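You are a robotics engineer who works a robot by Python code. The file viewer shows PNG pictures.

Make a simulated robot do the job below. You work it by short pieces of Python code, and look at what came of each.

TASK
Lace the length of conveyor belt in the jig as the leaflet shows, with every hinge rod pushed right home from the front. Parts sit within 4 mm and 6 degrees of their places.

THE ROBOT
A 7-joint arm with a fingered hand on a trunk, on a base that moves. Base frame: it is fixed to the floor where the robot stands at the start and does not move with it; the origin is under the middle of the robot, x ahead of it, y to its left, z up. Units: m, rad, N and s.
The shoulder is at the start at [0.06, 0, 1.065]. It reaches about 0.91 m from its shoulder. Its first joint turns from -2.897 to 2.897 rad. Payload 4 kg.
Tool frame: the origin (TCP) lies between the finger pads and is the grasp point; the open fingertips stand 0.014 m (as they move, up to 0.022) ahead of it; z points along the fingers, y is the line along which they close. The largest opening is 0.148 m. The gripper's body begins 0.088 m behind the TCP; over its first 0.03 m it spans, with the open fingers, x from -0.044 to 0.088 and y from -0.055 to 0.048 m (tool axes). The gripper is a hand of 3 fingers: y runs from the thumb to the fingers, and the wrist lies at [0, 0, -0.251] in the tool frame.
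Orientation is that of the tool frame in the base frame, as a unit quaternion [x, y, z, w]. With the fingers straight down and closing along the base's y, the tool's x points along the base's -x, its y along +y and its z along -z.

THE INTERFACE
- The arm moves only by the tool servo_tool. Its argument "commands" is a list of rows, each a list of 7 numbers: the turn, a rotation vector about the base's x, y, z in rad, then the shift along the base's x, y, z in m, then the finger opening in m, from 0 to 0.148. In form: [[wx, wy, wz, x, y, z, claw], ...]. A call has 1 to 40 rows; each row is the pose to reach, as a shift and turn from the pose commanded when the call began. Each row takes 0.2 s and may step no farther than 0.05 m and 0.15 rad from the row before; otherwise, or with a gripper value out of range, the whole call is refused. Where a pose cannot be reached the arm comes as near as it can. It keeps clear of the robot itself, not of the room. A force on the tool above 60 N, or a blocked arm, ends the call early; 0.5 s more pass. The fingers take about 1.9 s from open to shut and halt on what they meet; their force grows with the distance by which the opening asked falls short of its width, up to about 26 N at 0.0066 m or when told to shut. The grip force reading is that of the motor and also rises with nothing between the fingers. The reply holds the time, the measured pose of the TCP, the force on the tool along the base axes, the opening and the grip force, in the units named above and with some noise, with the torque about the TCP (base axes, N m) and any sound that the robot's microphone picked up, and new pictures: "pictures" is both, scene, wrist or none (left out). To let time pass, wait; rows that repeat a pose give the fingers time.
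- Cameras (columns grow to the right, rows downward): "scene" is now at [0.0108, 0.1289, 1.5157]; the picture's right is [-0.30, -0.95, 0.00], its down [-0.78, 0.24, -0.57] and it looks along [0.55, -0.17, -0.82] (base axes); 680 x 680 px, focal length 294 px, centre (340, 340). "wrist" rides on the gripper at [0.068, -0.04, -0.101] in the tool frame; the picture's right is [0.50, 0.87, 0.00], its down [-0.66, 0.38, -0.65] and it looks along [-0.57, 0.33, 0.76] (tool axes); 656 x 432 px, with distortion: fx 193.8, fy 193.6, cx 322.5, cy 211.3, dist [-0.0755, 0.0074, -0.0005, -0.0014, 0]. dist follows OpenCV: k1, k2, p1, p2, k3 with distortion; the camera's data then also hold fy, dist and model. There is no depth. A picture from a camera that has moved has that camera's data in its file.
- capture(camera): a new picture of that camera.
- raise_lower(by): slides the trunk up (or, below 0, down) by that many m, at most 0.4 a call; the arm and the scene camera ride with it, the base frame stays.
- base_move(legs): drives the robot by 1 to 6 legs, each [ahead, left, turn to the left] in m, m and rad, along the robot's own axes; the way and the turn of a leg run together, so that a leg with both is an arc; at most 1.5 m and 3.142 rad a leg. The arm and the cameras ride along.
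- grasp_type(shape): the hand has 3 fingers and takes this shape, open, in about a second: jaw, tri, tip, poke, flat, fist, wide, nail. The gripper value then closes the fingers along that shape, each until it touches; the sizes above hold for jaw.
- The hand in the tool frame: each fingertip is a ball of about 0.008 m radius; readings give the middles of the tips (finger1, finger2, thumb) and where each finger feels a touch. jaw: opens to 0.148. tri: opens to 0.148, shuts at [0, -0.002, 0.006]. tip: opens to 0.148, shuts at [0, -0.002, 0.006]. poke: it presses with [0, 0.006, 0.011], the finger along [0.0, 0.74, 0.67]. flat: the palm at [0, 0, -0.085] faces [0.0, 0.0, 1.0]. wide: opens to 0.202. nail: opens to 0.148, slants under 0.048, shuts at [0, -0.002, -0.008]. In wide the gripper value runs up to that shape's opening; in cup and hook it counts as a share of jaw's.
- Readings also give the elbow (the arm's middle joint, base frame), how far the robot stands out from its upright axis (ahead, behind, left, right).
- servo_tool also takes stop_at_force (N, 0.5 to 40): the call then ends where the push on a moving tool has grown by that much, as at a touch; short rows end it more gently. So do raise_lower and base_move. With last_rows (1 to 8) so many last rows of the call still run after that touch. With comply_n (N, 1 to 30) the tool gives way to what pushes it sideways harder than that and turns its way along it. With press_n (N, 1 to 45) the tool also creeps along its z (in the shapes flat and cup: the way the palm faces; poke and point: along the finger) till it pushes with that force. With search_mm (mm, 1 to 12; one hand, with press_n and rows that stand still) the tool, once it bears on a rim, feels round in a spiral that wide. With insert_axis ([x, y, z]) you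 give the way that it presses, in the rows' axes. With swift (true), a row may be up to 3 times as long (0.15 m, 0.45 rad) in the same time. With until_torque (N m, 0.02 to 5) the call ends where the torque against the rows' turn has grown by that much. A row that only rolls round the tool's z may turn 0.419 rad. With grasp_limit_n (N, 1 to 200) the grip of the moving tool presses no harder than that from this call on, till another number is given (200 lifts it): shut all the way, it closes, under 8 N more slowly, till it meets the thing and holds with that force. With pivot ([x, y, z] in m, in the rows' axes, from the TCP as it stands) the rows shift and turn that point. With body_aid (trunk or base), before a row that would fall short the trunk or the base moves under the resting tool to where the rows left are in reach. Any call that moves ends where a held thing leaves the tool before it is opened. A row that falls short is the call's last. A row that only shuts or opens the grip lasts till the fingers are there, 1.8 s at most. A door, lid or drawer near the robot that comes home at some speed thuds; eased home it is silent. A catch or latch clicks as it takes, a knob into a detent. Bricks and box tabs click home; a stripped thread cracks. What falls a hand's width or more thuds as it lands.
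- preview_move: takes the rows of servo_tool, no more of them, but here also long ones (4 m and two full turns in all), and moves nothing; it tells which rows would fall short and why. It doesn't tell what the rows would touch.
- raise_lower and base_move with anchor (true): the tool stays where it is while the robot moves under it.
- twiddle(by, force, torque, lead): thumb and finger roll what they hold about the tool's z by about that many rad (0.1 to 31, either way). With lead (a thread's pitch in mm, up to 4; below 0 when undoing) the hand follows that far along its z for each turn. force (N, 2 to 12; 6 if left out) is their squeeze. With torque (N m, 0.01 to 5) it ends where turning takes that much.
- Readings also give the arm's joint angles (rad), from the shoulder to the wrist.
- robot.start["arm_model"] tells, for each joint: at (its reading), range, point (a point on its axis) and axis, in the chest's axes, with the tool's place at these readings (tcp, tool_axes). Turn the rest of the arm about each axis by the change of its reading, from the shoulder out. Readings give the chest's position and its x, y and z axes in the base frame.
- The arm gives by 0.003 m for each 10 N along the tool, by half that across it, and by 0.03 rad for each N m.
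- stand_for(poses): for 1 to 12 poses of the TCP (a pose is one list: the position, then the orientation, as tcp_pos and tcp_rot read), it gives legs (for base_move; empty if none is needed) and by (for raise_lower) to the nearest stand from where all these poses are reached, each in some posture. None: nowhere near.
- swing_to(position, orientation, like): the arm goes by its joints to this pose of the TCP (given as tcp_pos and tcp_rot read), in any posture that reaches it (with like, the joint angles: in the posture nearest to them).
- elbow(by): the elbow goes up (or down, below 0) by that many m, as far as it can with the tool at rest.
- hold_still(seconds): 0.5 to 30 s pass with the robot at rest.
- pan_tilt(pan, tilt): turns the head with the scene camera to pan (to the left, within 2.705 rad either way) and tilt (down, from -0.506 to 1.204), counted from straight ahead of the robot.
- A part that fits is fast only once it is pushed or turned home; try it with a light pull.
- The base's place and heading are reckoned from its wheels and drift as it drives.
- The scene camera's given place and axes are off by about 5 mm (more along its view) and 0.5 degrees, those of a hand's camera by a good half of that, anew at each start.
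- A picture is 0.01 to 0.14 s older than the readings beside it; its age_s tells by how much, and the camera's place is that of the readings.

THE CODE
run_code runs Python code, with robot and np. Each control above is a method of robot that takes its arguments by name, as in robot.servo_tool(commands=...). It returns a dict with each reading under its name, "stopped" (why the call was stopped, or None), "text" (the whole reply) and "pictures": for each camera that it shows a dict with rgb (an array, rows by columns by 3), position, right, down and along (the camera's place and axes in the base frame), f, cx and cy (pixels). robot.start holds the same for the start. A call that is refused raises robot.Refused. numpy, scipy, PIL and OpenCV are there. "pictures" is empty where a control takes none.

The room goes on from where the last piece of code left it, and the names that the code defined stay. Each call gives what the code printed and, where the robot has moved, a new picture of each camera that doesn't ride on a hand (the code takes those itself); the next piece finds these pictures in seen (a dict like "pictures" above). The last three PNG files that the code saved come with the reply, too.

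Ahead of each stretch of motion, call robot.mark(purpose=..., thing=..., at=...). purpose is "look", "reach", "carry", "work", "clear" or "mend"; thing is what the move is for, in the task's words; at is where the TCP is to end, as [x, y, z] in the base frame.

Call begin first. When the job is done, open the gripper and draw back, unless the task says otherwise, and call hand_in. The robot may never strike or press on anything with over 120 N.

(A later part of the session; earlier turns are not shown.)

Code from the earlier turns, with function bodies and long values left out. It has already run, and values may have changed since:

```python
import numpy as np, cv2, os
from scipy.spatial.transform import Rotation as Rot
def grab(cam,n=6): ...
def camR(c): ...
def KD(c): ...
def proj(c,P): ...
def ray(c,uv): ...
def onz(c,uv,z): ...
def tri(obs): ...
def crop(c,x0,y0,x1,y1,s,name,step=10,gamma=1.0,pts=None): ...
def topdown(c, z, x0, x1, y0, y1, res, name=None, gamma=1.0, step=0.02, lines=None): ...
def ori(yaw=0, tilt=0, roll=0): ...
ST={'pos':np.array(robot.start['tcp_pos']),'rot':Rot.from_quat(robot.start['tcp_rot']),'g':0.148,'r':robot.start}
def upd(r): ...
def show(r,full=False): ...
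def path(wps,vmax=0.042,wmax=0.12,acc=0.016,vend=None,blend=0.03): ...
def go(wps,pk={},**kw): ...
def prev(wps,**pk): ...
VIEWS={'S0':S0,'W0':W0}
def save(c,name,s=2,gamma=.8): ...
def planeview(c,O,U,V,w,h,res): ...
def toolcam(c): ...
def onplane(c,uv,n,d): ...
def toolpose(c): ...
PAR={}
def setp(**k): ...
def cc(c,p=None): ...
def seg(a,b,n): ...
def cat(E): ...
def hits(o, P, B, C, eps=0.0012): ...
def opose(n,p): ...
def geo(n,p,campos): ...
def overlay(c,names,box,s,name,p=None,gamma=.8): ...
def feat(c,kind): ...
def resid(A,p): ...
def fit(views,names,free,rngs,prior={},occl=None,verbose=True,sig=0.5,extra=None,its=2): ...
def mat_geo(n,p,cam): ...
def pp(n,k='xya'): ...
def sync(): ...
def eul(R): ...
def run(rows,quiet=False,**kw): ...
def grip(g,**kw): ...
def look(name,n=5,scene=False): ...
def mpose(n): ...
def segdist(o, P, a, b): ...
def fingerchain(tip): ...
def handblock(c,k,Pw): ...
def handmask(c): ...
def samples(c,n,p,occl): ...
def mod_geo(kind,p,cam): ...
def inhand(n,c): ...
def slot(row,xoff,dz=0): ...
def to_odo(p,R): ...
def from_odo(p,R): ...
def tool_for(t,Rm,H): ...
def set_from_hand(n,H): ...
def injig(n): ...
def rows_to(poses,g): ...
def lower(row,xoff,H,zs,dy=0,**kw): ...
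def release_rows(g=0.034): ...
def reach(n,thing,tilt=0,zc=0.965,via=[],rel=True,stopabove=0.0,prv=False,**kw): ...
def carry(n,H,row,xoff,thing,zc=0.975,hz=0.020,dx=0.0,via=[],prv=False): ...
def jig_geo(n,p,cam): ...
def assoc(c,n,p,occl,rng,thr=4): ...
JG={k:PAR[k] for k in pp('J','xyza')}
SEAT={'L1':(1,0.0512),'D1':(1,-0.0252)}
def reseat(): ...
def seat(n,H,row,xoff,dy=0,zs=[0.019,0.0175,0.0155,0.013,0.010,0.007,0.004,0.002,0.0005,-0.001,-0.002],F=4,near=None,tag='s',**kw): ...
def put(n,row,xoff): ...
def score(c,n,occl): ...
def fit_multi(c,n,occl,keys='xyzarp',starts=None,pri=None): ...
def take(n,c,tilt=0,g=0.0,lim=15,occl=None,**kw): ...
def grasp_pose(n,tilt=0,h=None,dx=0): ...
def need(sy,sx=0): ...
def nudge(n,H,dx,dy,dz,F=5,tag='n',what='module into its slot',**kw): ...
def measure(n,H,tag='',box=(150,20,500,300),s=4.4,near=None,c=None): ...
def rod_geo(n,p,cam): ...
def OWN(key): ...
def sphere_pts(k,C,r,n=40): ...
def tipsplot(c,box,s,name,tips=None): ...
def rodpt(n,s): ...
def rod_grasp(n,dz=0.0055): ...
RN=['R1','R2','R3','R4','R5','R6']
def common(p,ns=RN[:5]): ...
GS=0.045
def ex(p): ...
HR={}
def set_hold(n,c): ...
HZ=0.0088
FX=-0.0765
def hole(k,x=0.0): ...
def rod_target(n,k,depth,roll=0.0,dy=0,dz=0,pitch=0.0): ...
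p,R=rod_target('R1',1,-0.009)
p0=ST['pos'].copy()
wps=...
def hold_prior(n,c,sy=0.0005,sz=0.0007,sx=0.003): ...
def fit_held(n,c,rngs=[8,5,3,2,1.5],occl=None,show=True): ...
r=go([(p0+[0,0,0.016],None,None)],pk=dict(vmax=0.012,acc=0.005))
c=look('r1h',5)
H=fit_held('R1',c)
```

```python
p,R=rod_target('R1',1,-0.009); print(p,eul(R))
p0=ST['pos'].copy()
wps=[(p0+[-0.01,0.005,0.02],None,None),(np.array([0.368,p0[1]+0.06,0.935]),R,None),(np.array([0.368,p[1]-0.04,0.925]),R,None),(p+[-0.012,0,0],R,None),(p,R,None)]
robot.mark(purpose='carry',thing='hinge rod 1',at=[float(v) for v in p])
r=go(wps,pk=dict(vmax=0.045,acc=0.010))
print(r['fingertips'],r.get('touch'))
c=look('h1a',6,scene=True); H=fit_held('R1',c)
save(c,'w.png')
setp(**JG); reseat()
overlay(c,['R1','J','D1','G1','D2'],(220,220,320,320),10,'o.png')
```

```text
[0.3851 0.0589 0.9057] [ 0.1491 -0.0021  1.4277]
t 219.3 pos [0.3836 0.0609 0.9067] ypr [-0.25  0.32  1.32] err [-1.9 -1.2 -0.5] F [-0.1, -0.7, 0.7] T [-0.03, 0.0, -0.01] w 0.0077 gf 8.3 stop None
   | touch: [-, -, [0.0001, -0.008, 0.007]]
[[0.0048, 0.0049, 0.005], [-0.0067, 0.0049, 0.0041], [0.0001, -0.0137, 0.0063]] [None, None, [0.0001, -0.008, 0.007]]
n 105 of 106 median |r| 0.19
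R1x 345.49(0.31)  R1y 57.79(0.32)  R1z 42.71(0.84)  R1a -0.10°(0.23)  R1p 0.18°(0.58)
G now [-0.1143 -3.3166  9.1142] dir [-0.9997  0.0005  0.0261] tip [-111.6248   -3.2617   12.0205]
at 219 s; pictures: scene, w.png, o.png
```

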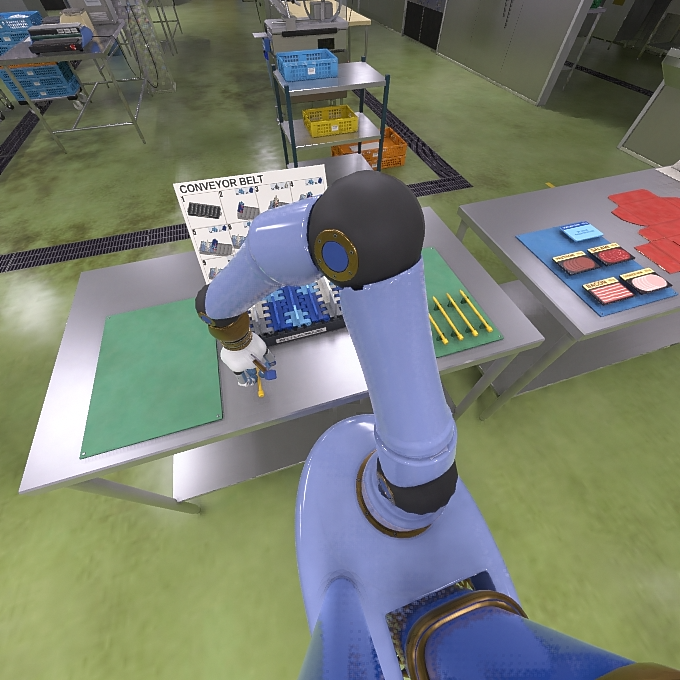

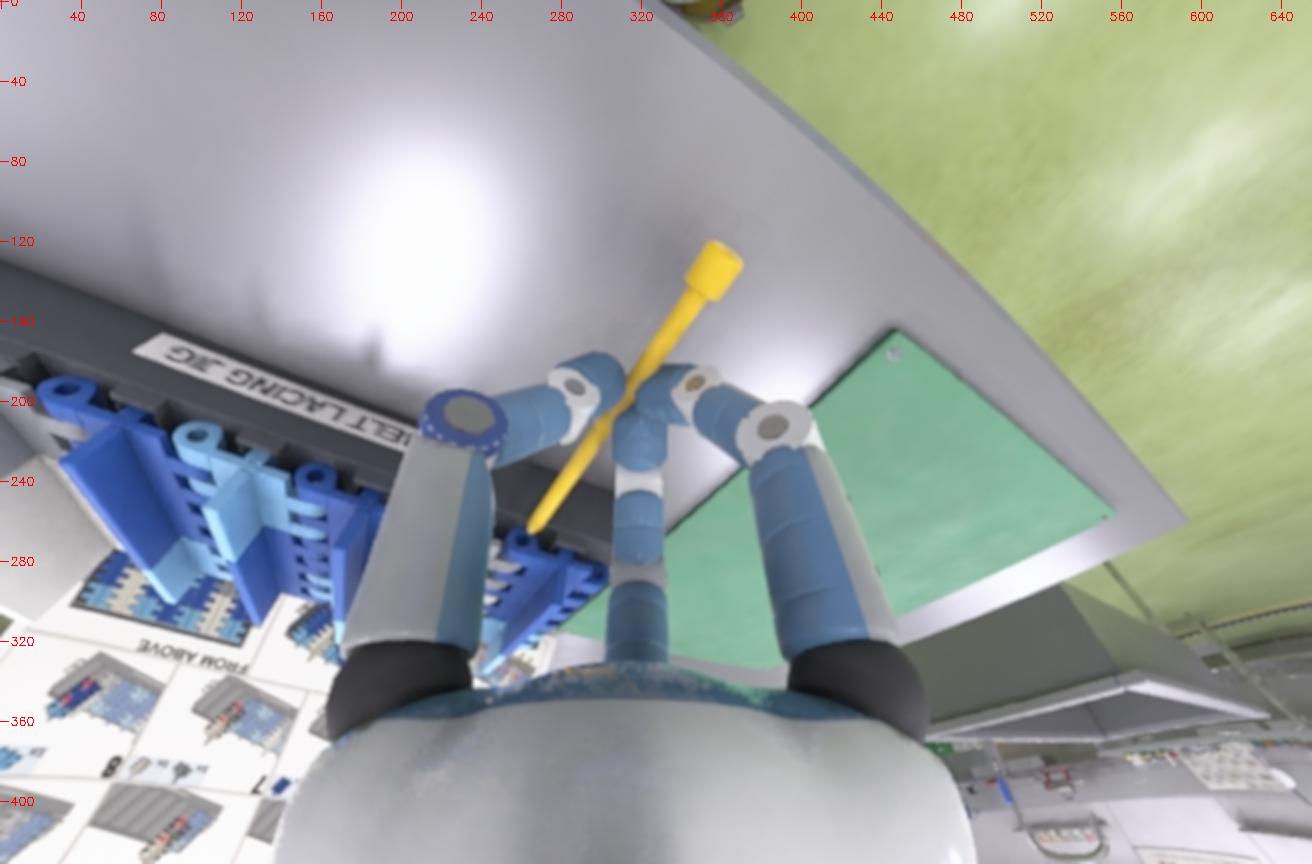

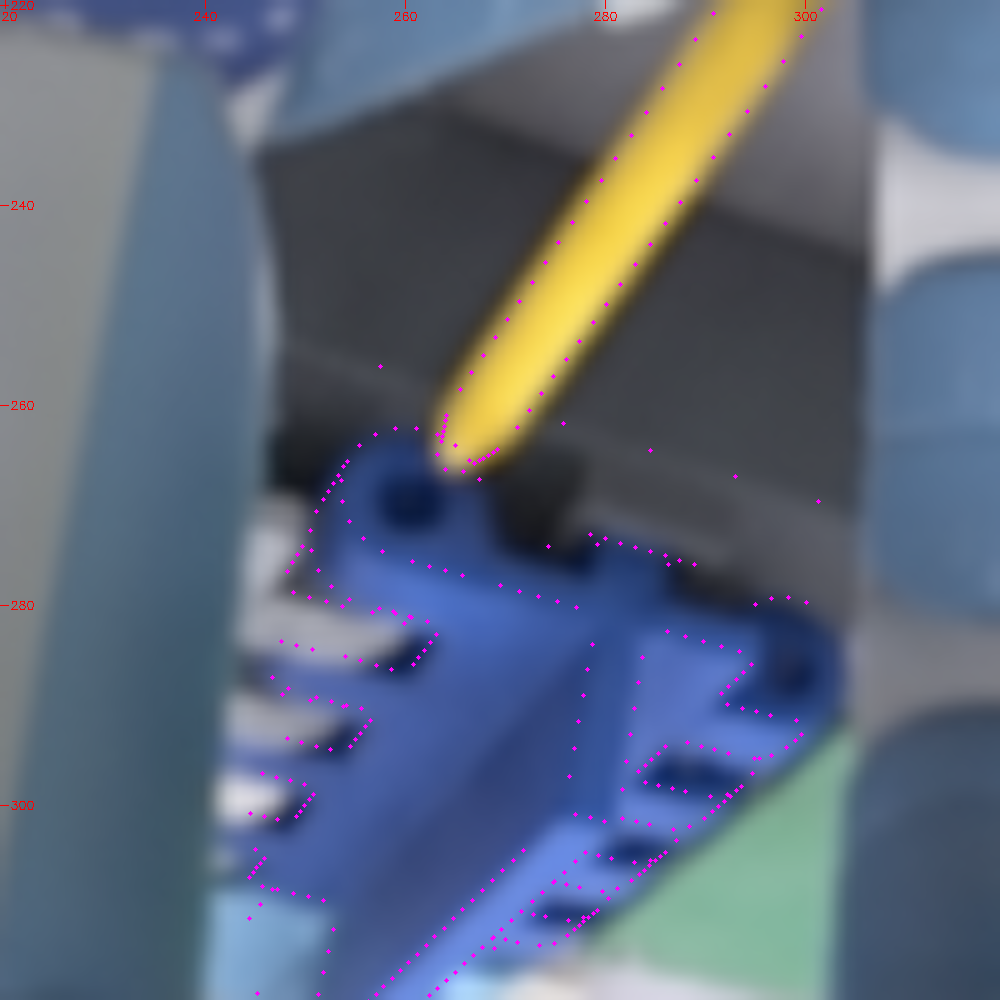

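```python
MODS=list(SEAT)
CK=['wtx','wty','wtz','wrx','wry','wrz']; CAL={k:PAR[k] for k in CK}
def belt_fit(c,rngs=[4,3,2,1.5],names=None,extra_occl=[],verbose=True):
    """pose of the belt in this view; returns a function: model point -> point as the calibrated camera sees it"""
    setp(**CAL); setp(**JG); reseat(); k0=cc(c)
    prior={k:(CAL[k],0.004 if k[1]=='t' else 0.005) for k in CK}
    As=fit([c],names or MODS,CK,rngs,prior=prior,occl=MODS+['J']+extra_occl,verbose=False)
    rr=np.concatenate([A['r'] for A in As]); k1=cc(c); c['belt']={k:PAR[k] for k in CK}; setp(**CAL)
    R0,R1=camR(k0),camR(k1)
    f=lambda P:(np.asarray(P)-k1['position'])@R1.T@R0+k0['position']
    if verbose: print('belt fit n',len(rr),'med %.2f'%np.median(np.abs(rr)),'rot',np.degrees(Rot.from_matrix(R0.T@R1).as_rotvec()))
    return f
c=VIEWS['h1a']; f=belt_fit(c,extra_occl=['R1'])
h=hole(1)[0]; print('hole nominal',h,'seen',f(h),'px',proj(cc(c),f(h)[None]))
print('tip',rodpt('R1',PAR['ql']))
def hole_px(c,uv0,rad=3.5):
    g=c['rgb'].astype(float).sum(2); u,v=uv0
    for it in range(6):
        ys,xs=np.mgrid[int(v)-7:int(v)+9,int(u)-7:int(u)+9]; d=np.hypot(xs-u,ys-v); z=g[ys,xs]
        lo=z[d<rad].min(); ring=np.percentile(z[(d>rad)&(d<rad+2)],25); w=np.clip((lo+0.6*(ring-lo)-z),0,None)*(d<rad+0.5)
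        u,v=(w*xs).sum()/w.sum(),(w*ys).sum()/w.sum()
    return np.array([u,v])
def onx(k,uv,x):
    o=k['position']; d=np.ravel(ray(k,uv)); return o+d*(x-o[0])/d[0]
for kk in (1,3,4,5):
    hk=f(hole(kk)[0]); uv0=proj(cc(c),hk[None])[0]; uv=hole_px(c,uv0); print(kk,uv0,uv,(onx(cc(c),uv,hk[0])-hk)*1e3)
setp(**c['belt']); overlay(c,MODS,(0,170,320,350),4,'o.png'); setp(**CAL)
print({k:round(v*1e3,2) for k,v in PAR.items() if k[0].islower() and k[0] not in 'wsjq'})
```

```text
belt fit n 919 med 0.26 rot [ 0.0191 -0.337  -0.2764]
hole nominal [0.5064 0.0561 0.8968] seen [0.5072 0.0564 0.8974] px [[260.6433 269.7941]]
tip [0.4961 0.0575 0.8972]
1 [260.6433 269.7941] [260.8479 269.9279] [0.     0.2476 0.0835]
3 [157.1283 237.5008] [156.8485 237.6363] [ 0.     -0.1242  0.2208]
4 [ 97.6556 217.2285] [ 97.1163 217.7053] [ 0.     -0.0021  0.6053]
5 [ 32.9206 194.5446] [ 30.7997 194.7064] [ 0.     -0.8346  0.7571]
{'zm': np.float64(854.99), 'kp': 25.4, 'kw': np.float64(12.08), 'hz': np.float64(7.65), 'dw': np.float64(16.34), 'dt': 5.0, 'rt': np.float64(5.73), 'rh': np.float64(21.73), 'fh': np.float64(47.88), 'kb': np.float64(4.2), 'rhole': 5.0, 'eg': np.float64(0.25), 'matl': np.float64(422.95), 'matw': np.float64(305.08), 'kz': 0.0}
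at 219 s; pictures: o.png
```

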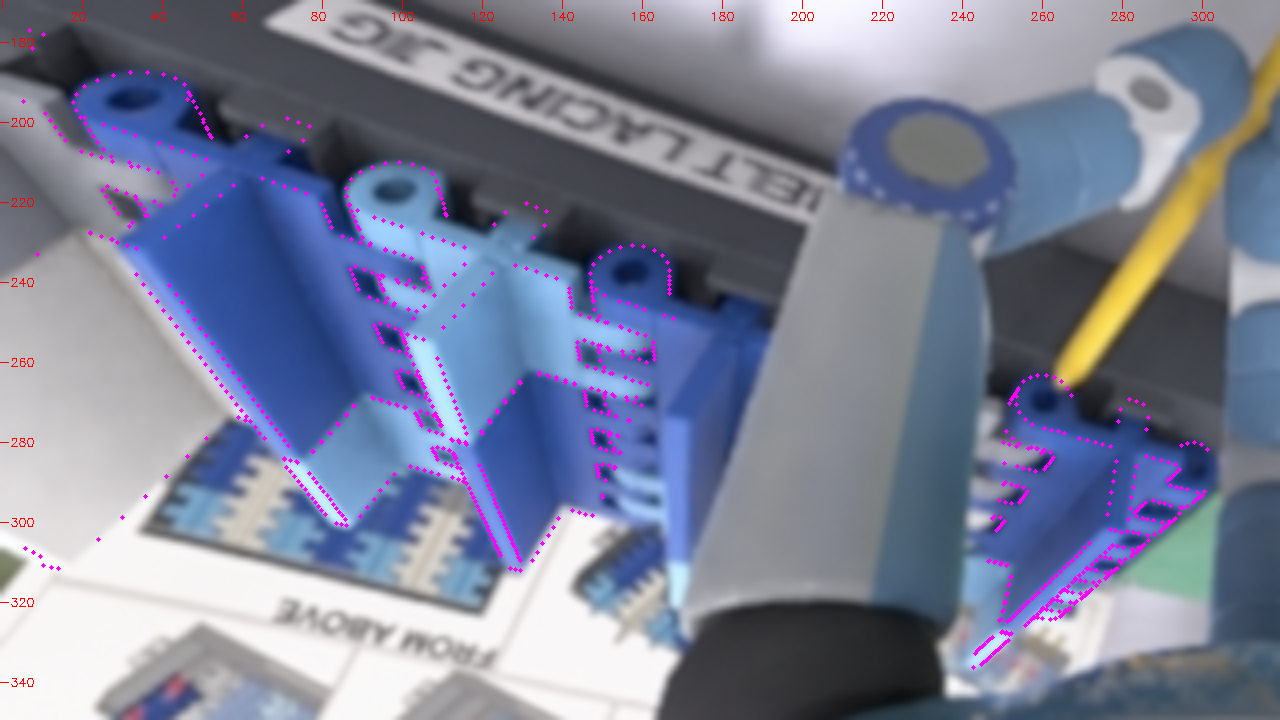

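```python
AX={}
def aim(n,k,c,direct=True):
    f=belt_fit(c,extra_occl=[n]); h=f(hole(k)[0]); d=f(hole(k,0.1)[0])-h; d/=np.linalg.norm(d)
    uv0=proj(cc(c),h[None])[0]
    if direct:
        uv=hole_px(c,uv0); e=onx(cc(c),uv,h[0])-h; print('hole px',uv0,uv,'corr',e*1e3)
        if np.linalg.norm(e)<0.0015: h=h+0.5*e
    AX[k]=(h,d); tip=rodpt(n,PAR['ql']); dep=(tip-h)@d; off=tip-h-dep*d
    dr=opose(n,PAR)[1][:,0]
    print('depth %.1f off y %.2f z %.2f  rod-vs-axis yaw %.2f° rise %.2f°'%(dep*1e3,off[1]*1e3,off[2]*1e3,np.degrees(dr[1]-d[1]),np.degrees(dr[2]-d[2])))
    return dep
def feed_rows(n,k,depths,nblend=2,turn=True):
    h,d=AX[k]; H=HR[n]['H']; p0,R0=from_odo(ST['pos'],ST['rot']); d0=R0.apply(H[1].apply([1,0,0]))
    v=np.cross(d0,d) if turn else np.zeros(3)
    tipl=H[0]+H[1].apply([PAR['ql'],0,0]); tip0=p0+R0.apply(tipl); off=tip0-h-((tip0-h)@d)*d
    poses=[]
    for i,s in enumerate(depths):
        a=min(1,(i+1)/nblend); Rt=Rot.from_rotvec(v*a)*R0
        poses.append(to_odo(h+s*d+(1-a)*off-Rt.apply(tipl),Rt))
    return rows_to(poses,0.0)
c=VIEWS['h1a']; dep=aim('R1',1,c)
rows=feed_rows('R1',1,[-0.009,-0.006,-0.003,0.0,0.003,0.006,0.009])
print(np.round(np.array(rows)*1e3,1))
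robot.mark(purpose='work',thing='hinge rod 1',at=[float(v) for v in rod_target('R1',1,0.068)[0]])
r=run(rows,stop_at_force=3)
print(r['fingertips'],r.get('touch'))
c=look('h1b',6)
crop(c,220,220,320,320,10,'o.png',gamma=.8)
```

```text
belt fit n 919 med 0.26 rot [ 0.0191 -0.337  -0.2764]
hole px [260.6433 269.7941] [260.8479 269.9279] corr [0.     0.2476 0.0835]
depth -11.1 off y 0.99 z -0.15  rod-vs-axis yaw 0.08° rise -0.51°
[[-0.  -4.5 -0.7  2.1 -0.4 -0.4  0. ]
 [-0.  -9.  -1.4  5.  -0.9 -0.8  0. ]
 [-0.  -9.  -1.4  8.  -0.9 -0.8  0. ]
 [-0.  -9.  -1.4 11.  -0.9 -0.8  0. ]
 [-0.  -9.  -1.4 14.  -0.9 -0.8  0. ]
 [-0.  -9.  -1.4 17.  -0.9 -0.8  0. ]
 [-0.  -9.  -1.4 20.  -0.9 -0.7  0. ]]
t 221.1 pos [0.4052 0.0599 0.9051] ypr [-0.14  0.15  1.82] err [-0.3 -1.2 -1.4] F [-0.3, -0.1, 0.9] T [0.0, 0.02, -0.01] w 0.0077 gf 7.9 stop None
   | touch: [-, -, [0.0005, -0.0087, 0.0072]]
[[0.0048, 0.0049, 0.005], [-0.0067, 0.0049, 0.0041], [0.0001, -0.0137, 0.0063]] [None, None, [0.0005, -0.0087, 0.0072]]
at 221 s; pictures: scene, o.png
```

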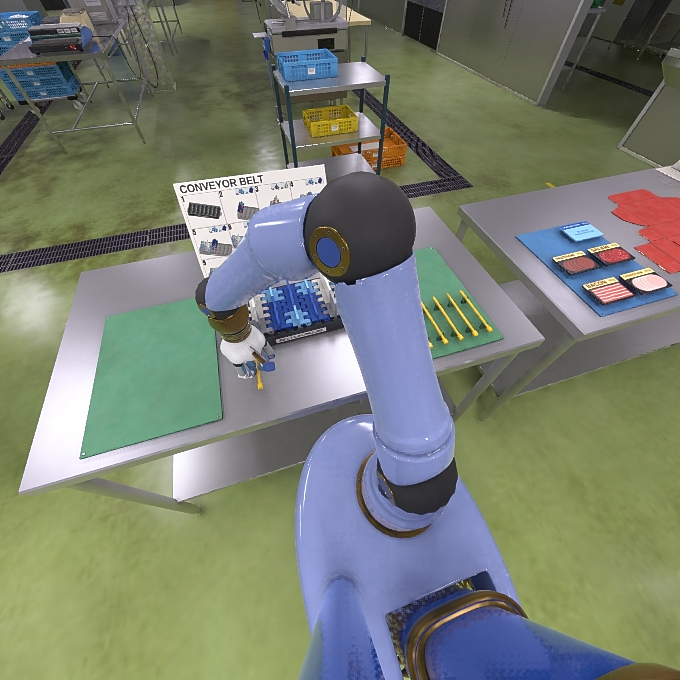

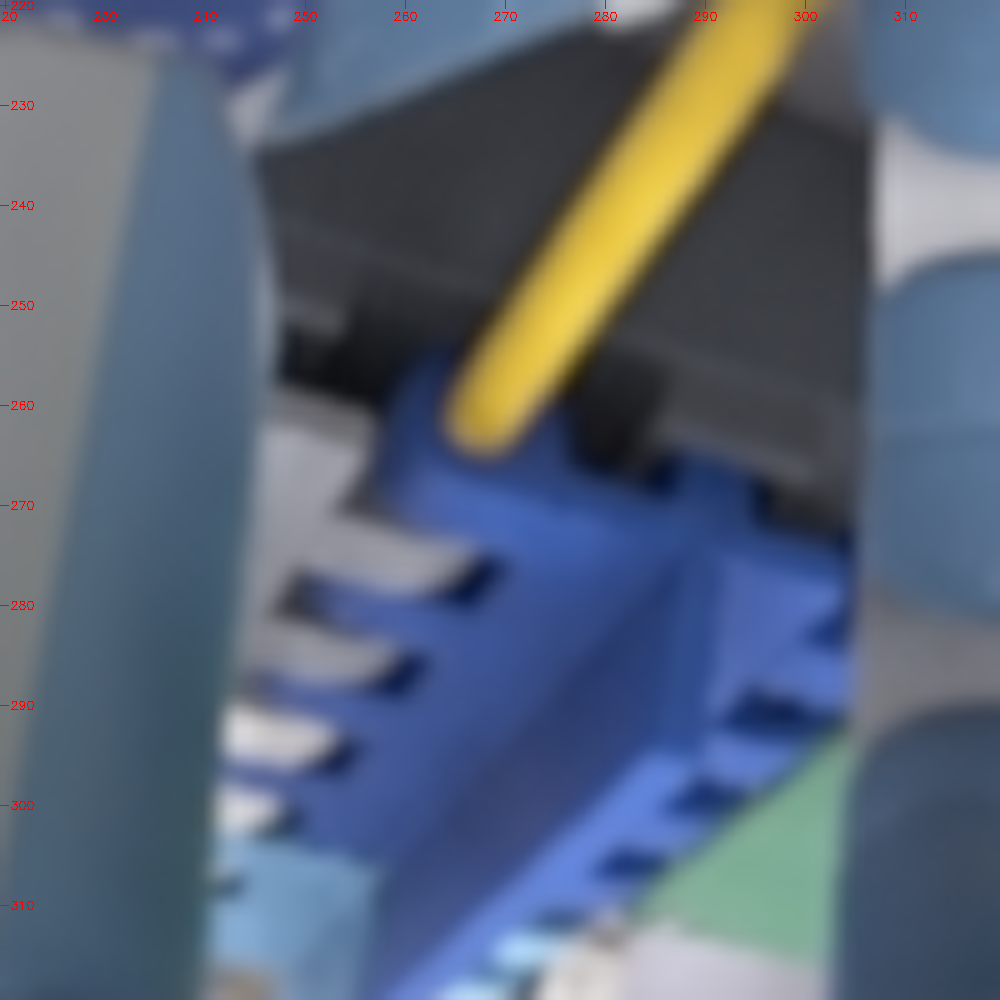

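```python
set_from_hand('R1',HR['R1']['H']); dep=aim('R1',1,c,direct=False)
ds=list(np.linspace(dep,0.070,13)[1:])
rows=feed_rows('R1',1,ds,nblend=5)
print(np.round(np.array(rows)[[0,4,-1]]*1e3,1))
r=run(rows,stop_at_force=3.5)
print(r['fingertips'],r.get('touch'))
c=look('h1c',6); save(c,'w.png')
set_from_hand('R1',HR['R1']['H']); dep=aim('R1',1,c,direct=False)
setp(**c['belt']); overlay(c,MODS,(200,100,400,340),5,'o.png'); setp(**CAL)
```

```text
belt fit n 932 med 0.28 rot [-0.0046 -0.3658 -0.2013]
depth 10.0 off y 0.19 z -0.69  rod-vs-axis yaw 0.11° rise -0.04°
[[ 0.  -0.1 -0.4  5.  -0.   0.2  0. ]
 [ 0.  -0.6 -2.  25.  -0.1  0.8  0. ]
 [ 0.  -0.6 -2.  60.  -0.2  1.   0. ]]
t 223.8 pos [0.4637 0.0599 0.9083] ypr [-0.22  0.19  1.53] err [-1.7 -1.   0.8] F [-1.4, 1.0, -1.2] T [0.04, 0.0, -0.01] w 0.0077 gf 7.6 stop None
   | touch: [-, -, [0.0, -0.0078, 0.0071]]
[[0.0048, 0.0049, 0.005], [-0.0067, 0.0049, 0.0041], [0.0001, -0.0137, 0.0063]] [None, None, [0.0, -0.0078, 0.0071]]
belt fit n 976 med 0.28 rot [ 0.1439 -0.106  -0.2808]
depth 69.0 off y 0.46 z 1.26  rod-vs-axis yaw 0.11° rise -0.07°
at 224 s; pictures: scene, w.png, o.png
```

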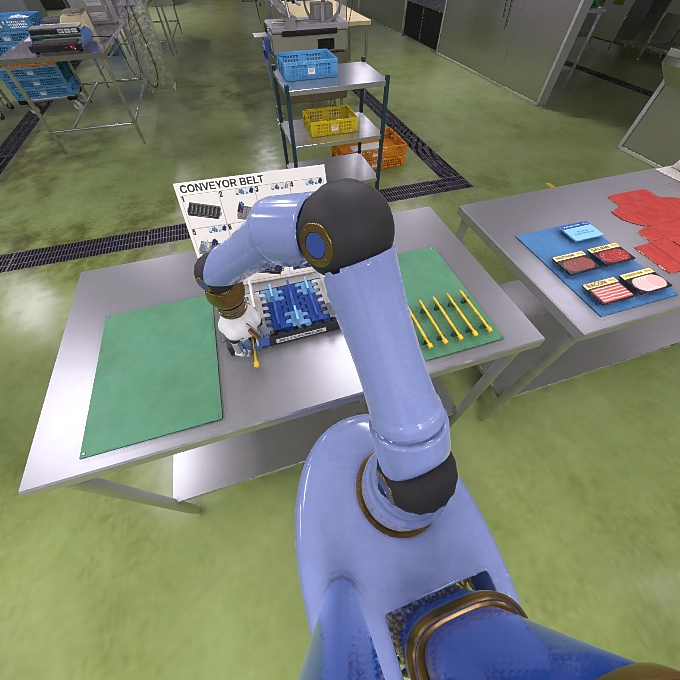

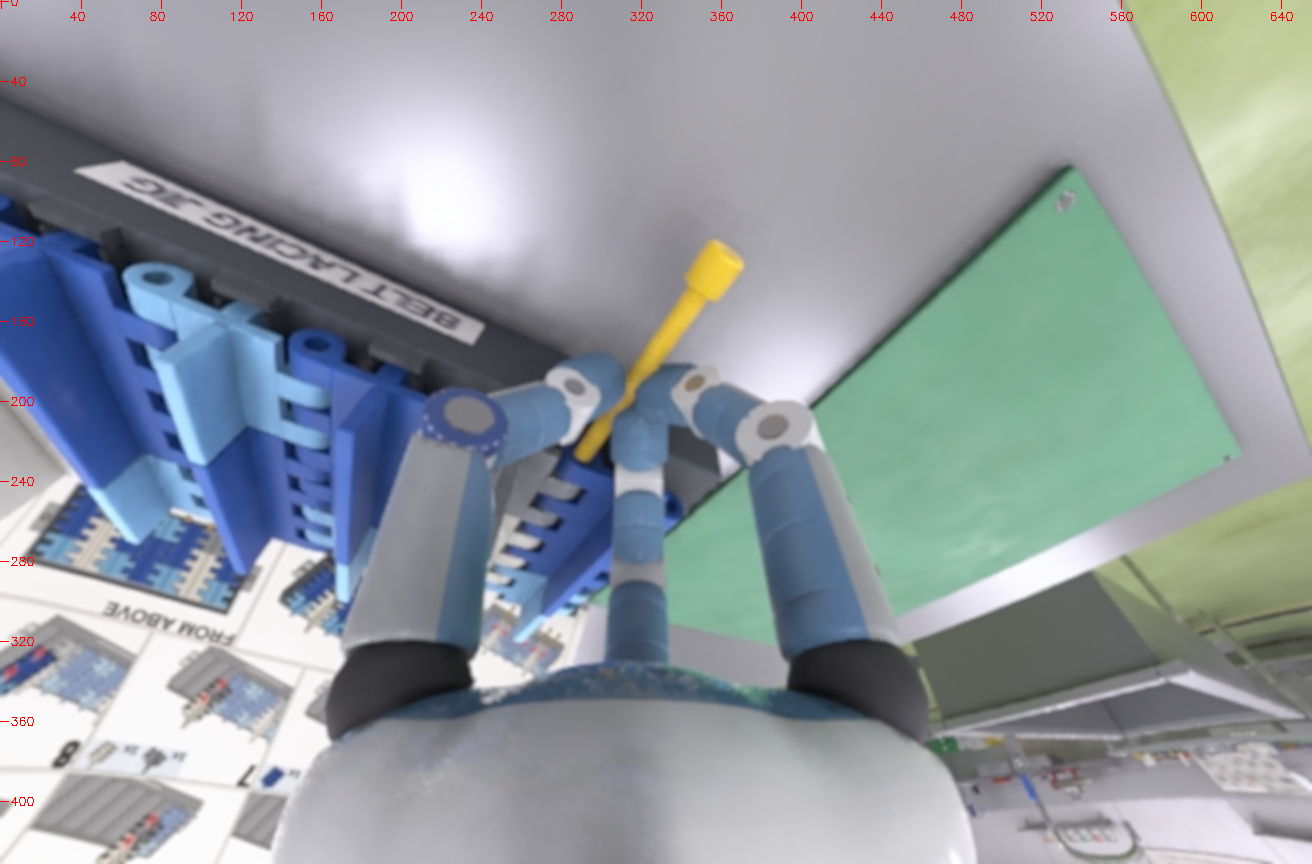

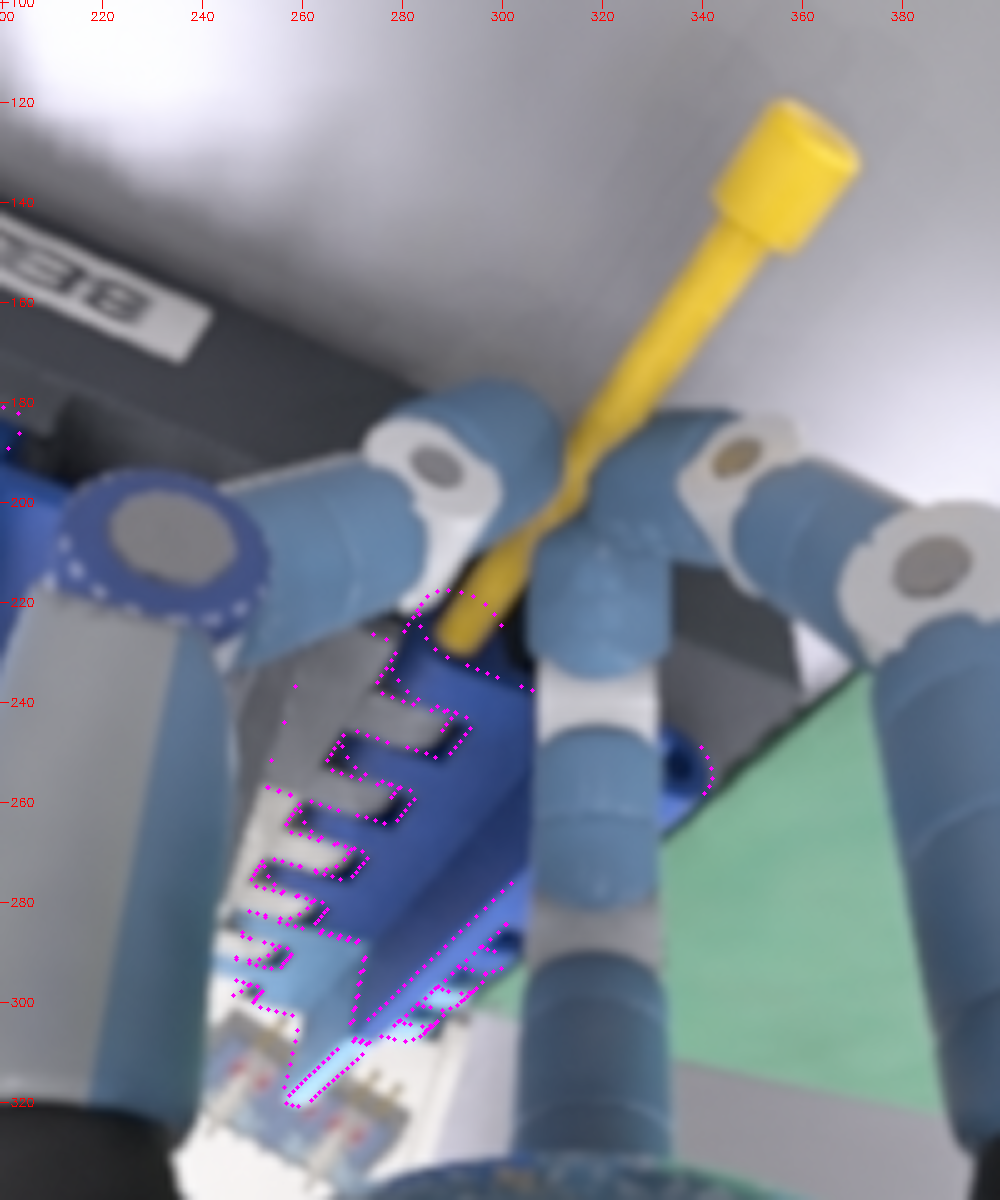

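```python
GS=0.048; GY=0.0032; GZ=0.0088
INS={'R1':(1,0.069)}
def rod_grasp(n):
    R=ori(np.degrees(PAR[n+'a']),0)
    return to_odo(rodpt(n,GS)+np.array([0,GY,GZ]),R)
def fit_rack(c,ns,rngs=[6,4,2,1.5],verbose=True):
    for n in ns: PAR[n+'p']=0.0
    vis=ns[:4]
    def ex(p):
        r=list(common(p,vis)) if len(vis)>1 else []
        if len(vis)<3: r.append((p[vis[0]+'z']-0.0208)/0.001)
        return np.array(r)
    fit([c],vis,sum([pp(n,'xyza') for n in vis],[]),rngs,extra=ex,verbose=verbose)
    n=ns[0]; H=inhand(n,c); print('grasp point in tool',(H[0]+H[1].apply([GS,0,0]))*1e3,'dir',H[1].apply([1,0,0]))
def leave_and_reach(prevn,n,hover=0.018):
    p0=ST['pos'].copy(); R0_=ST['rot']; up=-R0_.apply([0,0,1]); p,R=rod_grasp(n)
    robot.mark(purpose='clear',thing='hinge rod '+prevn[1],at=[float(v) for v in p0+0.02*up])
    r=run([[0,0,0,0,0,0,0.022]])
    robot.mark(purpose='reach',thing='hinge rod '+n[1],at=[float(v) for v in p])
    wps=[(p0+0.02*up+[-0.006,0,0],None,0.024),(np.array([0.43,p0[1]-0.035,0.95]),None,0.032),(p+[0.003,0.035,0.06],R,0.032),(p+[0,0,hover+0.015],R,0.032),(p+[0,0,hover],R,0.032)]
    return go(wps,pk=dict(vmax=0.045,acc=0.012))
r=leave_and_reach('R1','R2')
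c=look('r2a',5,scene=True); fit_rack(c,RN[1:]); overlay(c,RN[1:5],(0,0,400,280),3,'o.png')
crop(VIEWS['Sr2a'],215,265,375,385,7,'s2.png',step=20)
```

```text
t 225.1 pos [0.4624 0.0594 0.9083] ypr [0.11 0.33 2.16] err [-3.1 -1.5  0.7] F [-8.6, -2.4, 2.2] T [0.07, -0.26, 0.09] w 0.0222 gf 0.0 stop None
   | mean force: [-4.21, -1.01, 0.81]
   | touch: [-, [-0.0407, 0.0193, -0.0176], -]
t 228.6 pos [ 0.4072 -0.3837  0.9016] ypr [-0.12 -0.1  -0.03] err [-1.8 -2.4 -0.5] F [-0.2, 1.0, -0.4] T [-0.02, -0.03, 0.02] w 0.0327 gf 0.2 stop None
n 355 of 361 median |r| 0.10
R2x 359.12(0.23)  R2y -386.66(0.16)  R2z 20.30(0.43)  R2a 0.17°(0.14)  R3x 359.23(0.23)  R3y -431.87(0.16)  R3z 19.84(0.64)  R3a 0.04°(0.30)  R4x 359.31(0.30)  R4y -477.29(0.25)  R4z 19.44(0.55)  R4a -0.12°(0.18)  R5x 359.36(0.52)  R5y -522.60(0.33)  R5z 19.66(0.42)  R5a -0.15°(0.17)
grasp point in tool [ 1.6561 -2.9276 26.3036] dir [-1.      0.003  -0.0005]
at 229 s; pictures: scene, o.png, s2.png
```

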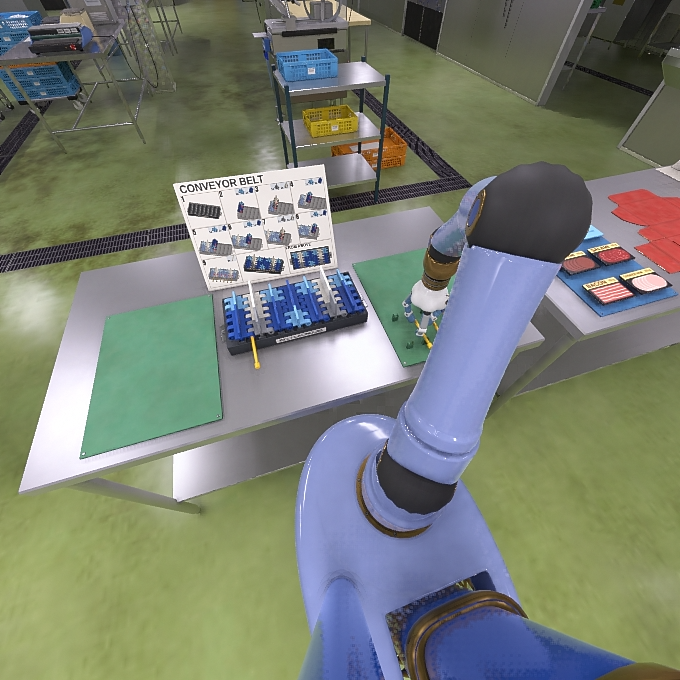

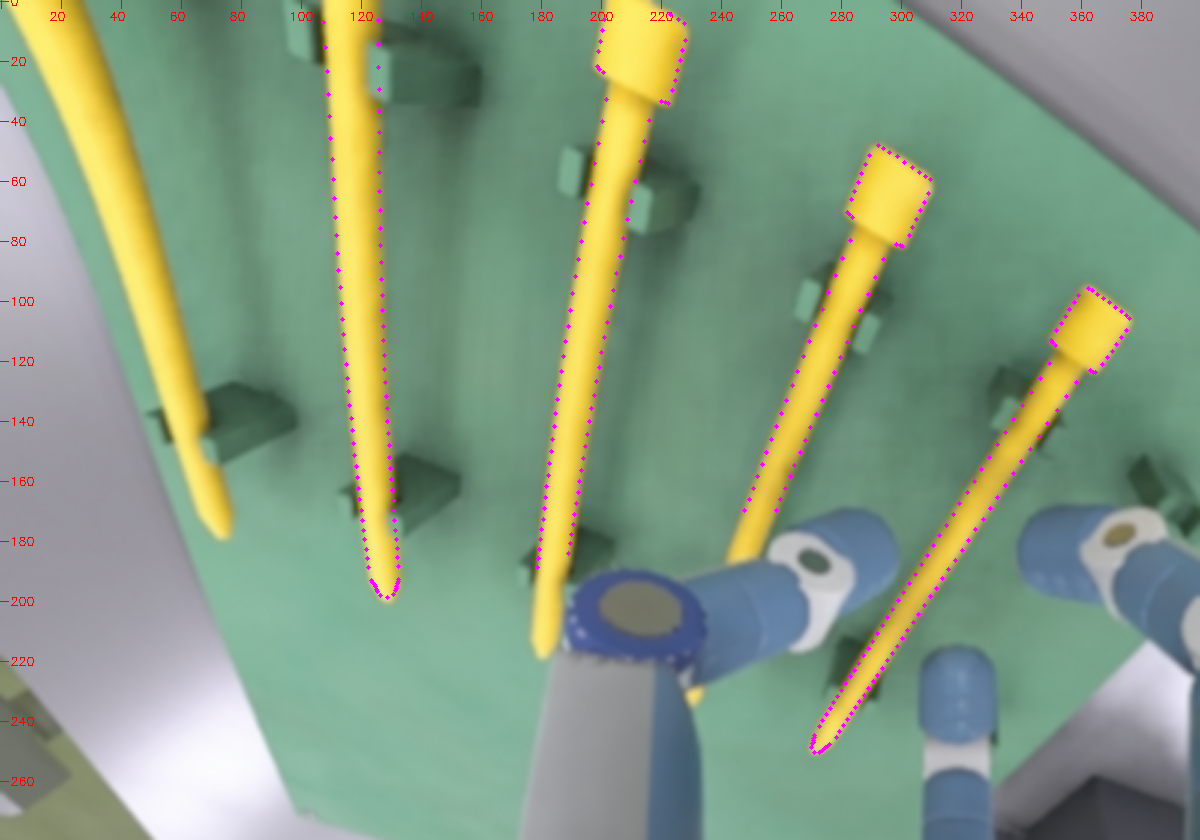

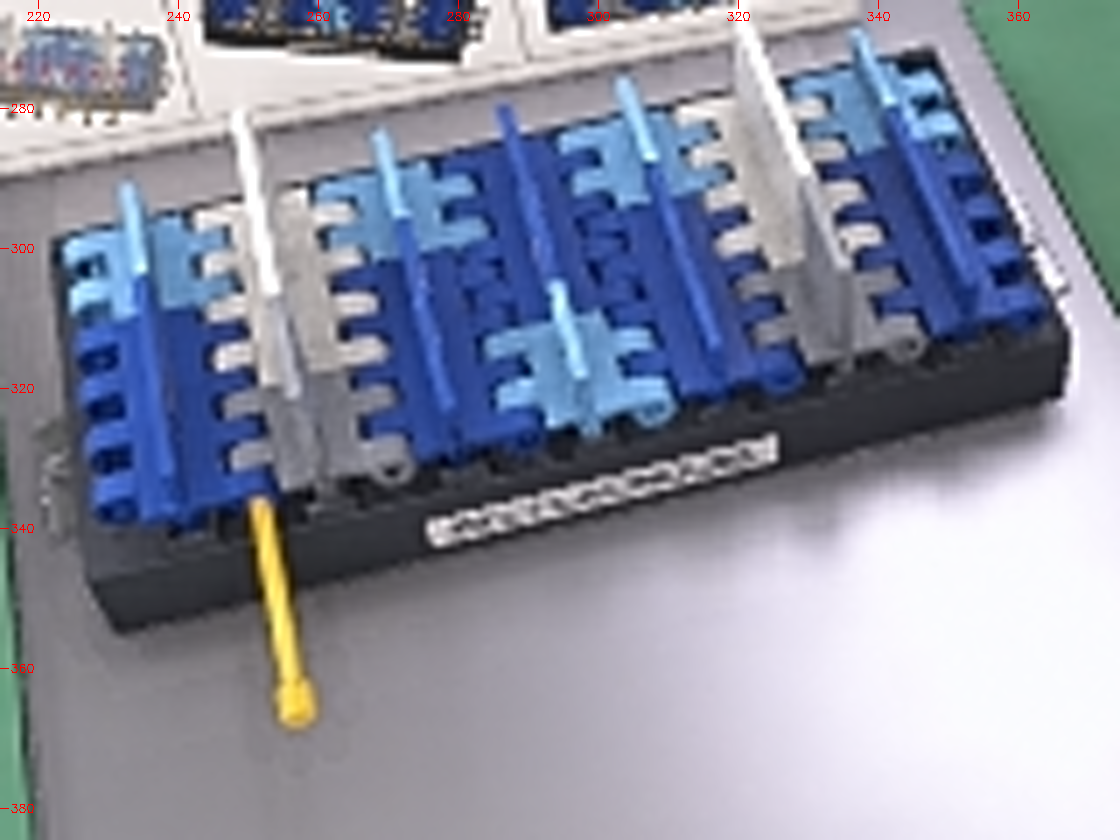

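```python
def descend(n,tag):
    p,R=rod_grasp(n); robot.mark(purpose='reach',thing='hinge rod '+n[1],at=[float(v) for v in p])
    r=go([(p,R,0.026)],pk=dict(vmax=0.012,acc=0.006),stop_at_force=4)
    c=look(tag,5); fit_rack(c,RN[RN.index(n):],rngs=[4,2,1.5],verbose=False); return c
c=descend('R2','r2b'); overlay(c,RN[1:4],(220,80,420,300),5,'o.png')
```

```text
t 229.9 pos [ 0.4069 -0.3817  0.8851] ypr [-0.22 -0.05  0.04] err [-0.4 -0.6  0.5] F [0.5, -0.7, 0.2] T [0.02, -0.01, -0.03] w 0.0279 gf 0.1 stop None
grasp point in tool [-0.0479 -2.7416  9.9522] dir [-1.      0.0033  0.0008]
at 230 s; pictures: scene, o.png
```

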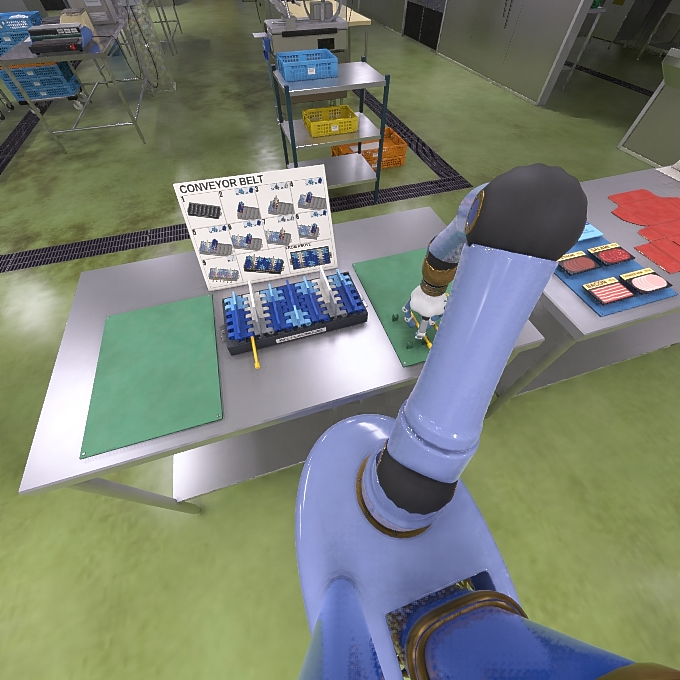

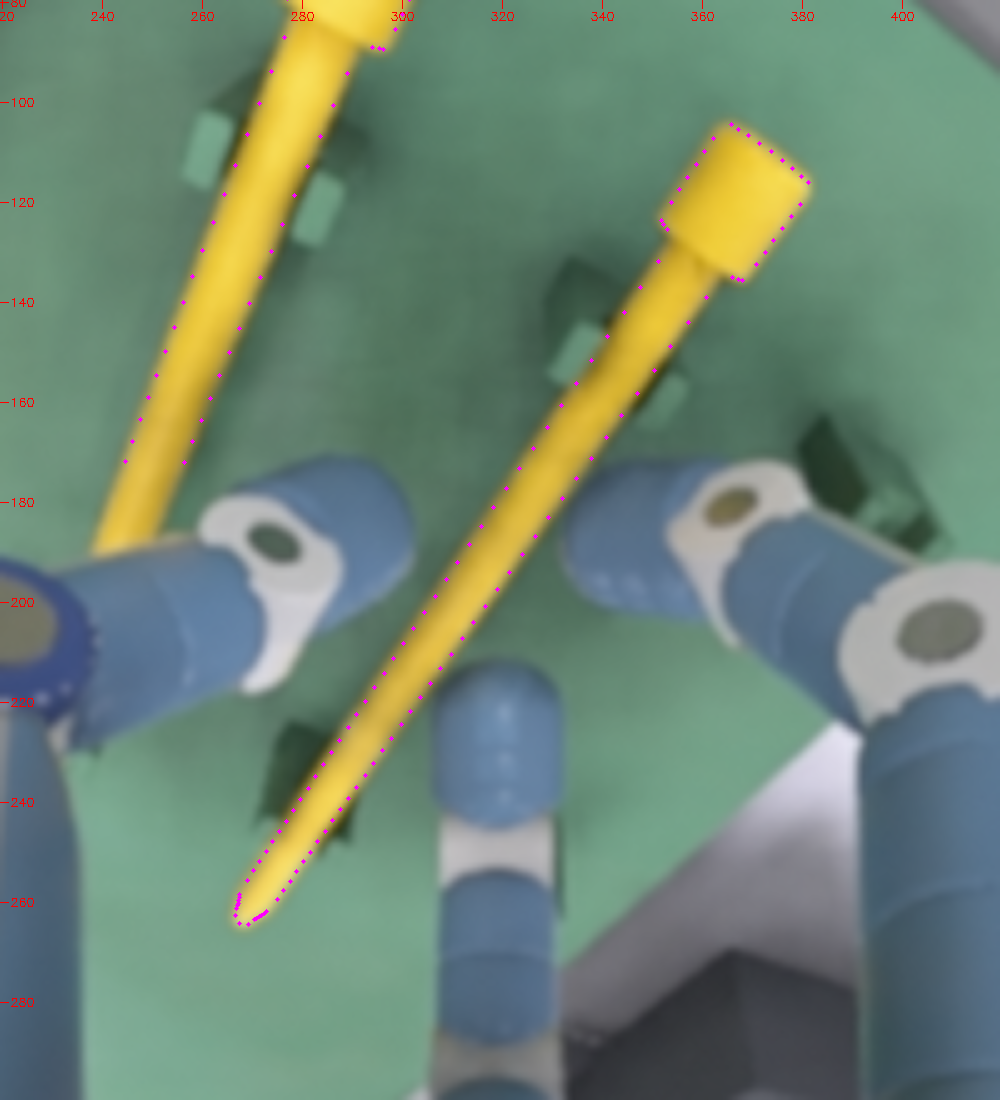

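```python
def close_on(n,c,tag):
    H=inhand(n,c); G=H[0]+H[1].apply([GS,0,0]); d=ST['rot'].apply([0,G[1]+GY,G[2]-GZ])*0.9
    rows=[[0,0,0,*d,0.018],[0,0,0,*d,0.0]]
    r=run(rows,grasp_limit_n=6); print(r['fingertips'])
    r=grip(0.0,grasp_limit_n=8); print(r['fingertips'])
    c=look(tag,5); fit_rack(c,RN[RN.index(n):],rngs=[4,2,1.5],verbose=False); set_hold(n,c); return c
c=close_on('R2',c,'r2c'); overlay(c,RN[1:4],(220,80,420,300),5,'o.png')
```

```text
t 231.4 pos [ 0.4065 -0.3826  0.8836] ypr [-0.33 -0.13 -0.08] err [-0.8 -1.9  0.1] F [-0.4, 0.0, 0.2] T [-0.01, -0.02, 0.03] w 0.0091 gf 5.7 stop None
   | touch: [-, [-0.0079, -0.0008, 0.0066], [-0.0001, -0.0084, 0.0057]]
[[0.0115, 0.0075, 0.0047], [-0.0081, 0.0066, 0.0069], [0.0, -0.0145, 0.0055]]
t 231.9 pos [ 0.4065 -0.3827  0.8835] ypr [-0.33 -0.13 -0.08] err [-0.8 -2.  -0. ] F [-1.2, -0.4, 1.0] T [0.02, -0.01, 0.0] w 0.0073 gf 7.6 stop None
   | mean force: [-0.27, 0.15, 0.08]
   | touch: [[0.005, 0.001, 0.0046], [-0.0049, 0.0007, 0.0044], [0.0, -0.0073, 0.0061]]
[[0.0071, 0.007, 0.0048], [-0.0068, 0.0066, 0.0044], [0.0002, -0.0118, 0.0058]]
grasp point in tool [ 0.2193 -2.7007  7.5954] dir [-1.     -0.0015 -0.0014]
held at s 48.2 G [ 0.     -2.701   7.5951] dir [-1.     -0.0015 -0.0014]
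at 232 s; pictures: scene, o.png
```

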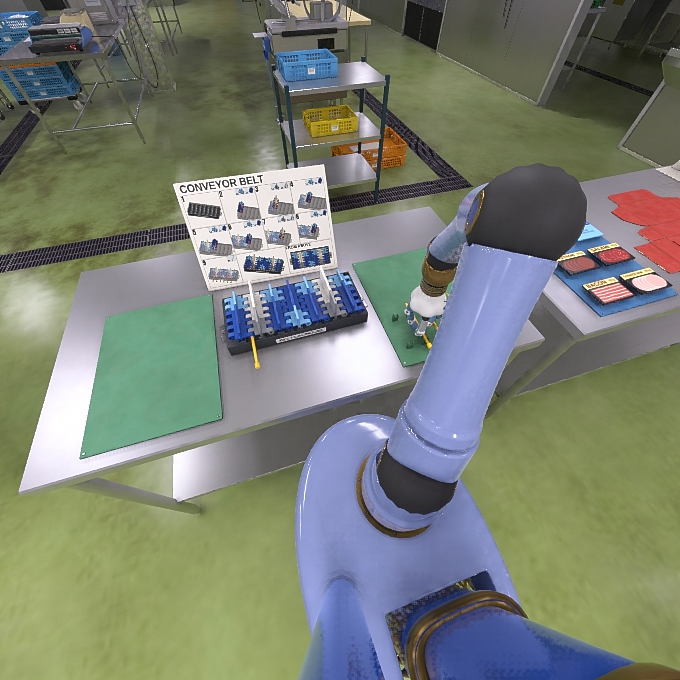

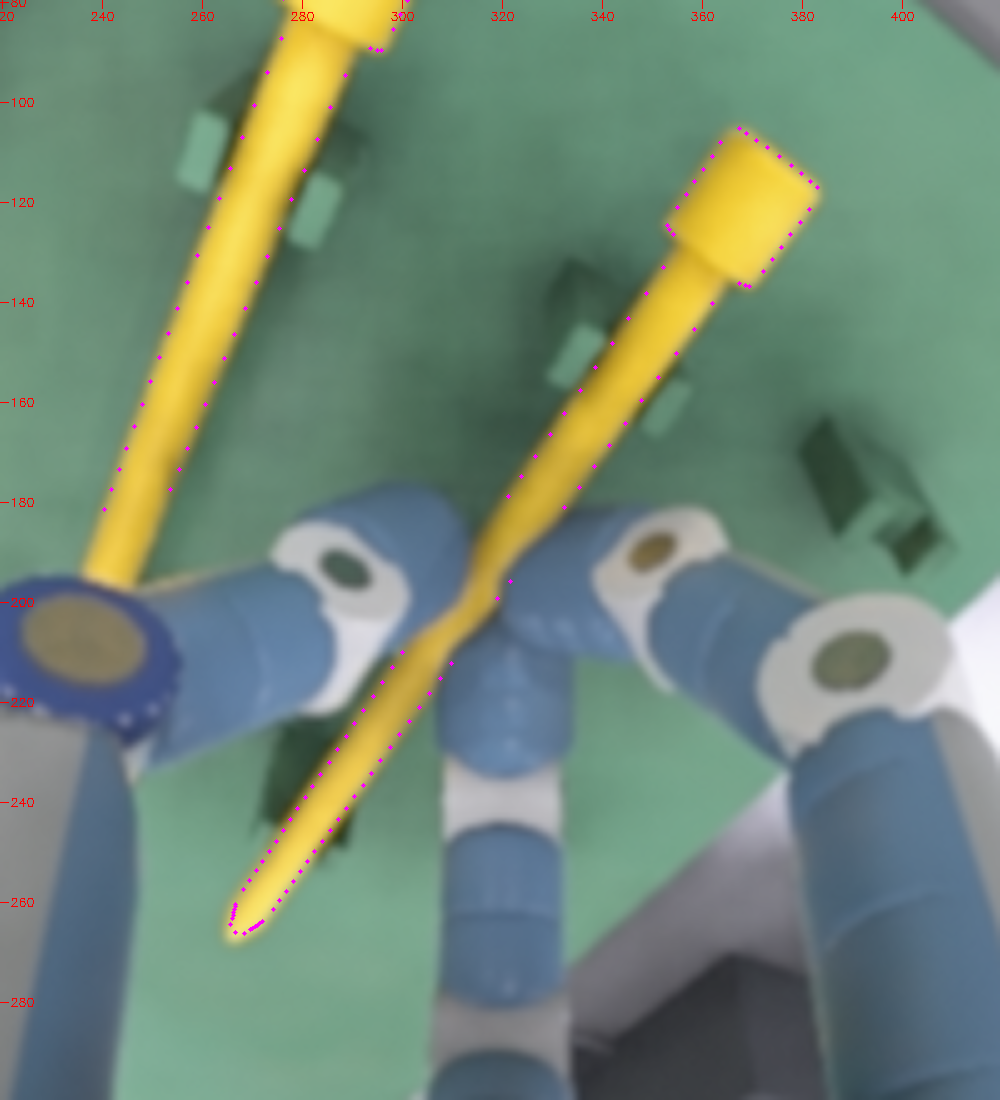

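```python
ROLL=22
def carry_rod(n,k,tag,gap=0.011):
    p,R=rod_target(n,k,-gap,roll=ROLL); p0=ST['pos'].copy(); R0_=ST['rot']
    Rm=Rot.from_rotvec(0.3*(R*R0_.inv()).as_rotvec())*R0_
    xb=p[0]-0.014
    wps=[(p0+[0,0,0.022],None,None),(np.array([xb,p0[1]+0.06,0.932]),Rm,None),(np.array([xb,p[1]-0.035,0.918]),R,None),(p+[-0.012,0,0],R,None),(p,R,None)]
    rows=path(wps,vmax=0.045,acc=0.009,blend=0.025); t=robot.preview_move(commands=rows)['text']; print(len(rows),t.split('\n')[0])
    if 'every row is in reach' not in t: return None
    robot.mark(purpose='carry',thing='hinge rod '+n[1],at=[float(v) for v in p])
    r=run(rows); print(r['fingertips'])
    c=look(tag,6); fit_held(n,c); dep=aim(n,k,c)
    pts=list(samples(c,n,PAR,[n])[0][samples(c,n,PAR,[n])[2]]); h,d=AX[k]
    th=np.linspace(0,6.28,12,endpoint=False); pts+=list(proj(cc(c),h+0.0038*np.c_[0*th,np.cos(th),np.sin(th)]))
    crop(c,220,220,320,320,10,'o.png',pts=pts,gamma=.8); save(c,'w.png')
    return c
H=fit_held('R2',c,rngs=[3,2,1.5])
c=carry_rod('R2',2,'h2a')
```

```text
n 107 of 108 median |r| 0.11
R2x 359.84(0.24)  R2y -384.70(0.34)  R2z 20.17(0.93)  R2a -0.65°(0.24)  R2p -0.98°(0.60)
G now [-0.0201 -2.6904  7.5375] dir [-0.9998 -0.0076 -0.0184] tip [-102.3626   -3.4697    5.6532]
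15 every row is in reach
t 235.2 pos [0.394  0.0063 0.9049] ypr [ 0.19 22.07 -1.02] err [ 0.7 -0.3  0.1] F [0.0, 0.3, -0.3] T [0.0, 0.0, 0.0] w 0.007 gf 8.2 stop None
   | touch: [[0.0038, 0.0019, 0.0042], [-0.0037, 0.0015, 0.0054], [0.0003, -0.0071, 0.006]]
[[0.0064, 0.0044, 0.0045], [-0.0057, 0.0045, 0.0058], [-0.0002, -0.0133, 0.0057]]
n 106 of 106 median |r| 0.14
R2x 346.50(0.23)  R2y 7.07(0.66)  R2z 40.90(0.79)  R2a -0.30°(0.45)  R2p -0.92°(0.53)
G now [-0.0855 -2.7831  7.8124] dir [-0.9993 -0.0039 -0.0367] tip [-102.3787   -3.182     4.0575]
belt fit n 662 med 0.25 rot [ 0.0162 -0.3419 -0.2305]
hole px [262.9033 271.5231] [262.2186 271.9925] corr [ 0.     -0.7928  0.4654]
depth -9.5 off y 0.58 z 0.63  rod-vs-axis yaw -0.17° rise 0.57°
at 235 s; pictures: scene, o.png, w.png
```

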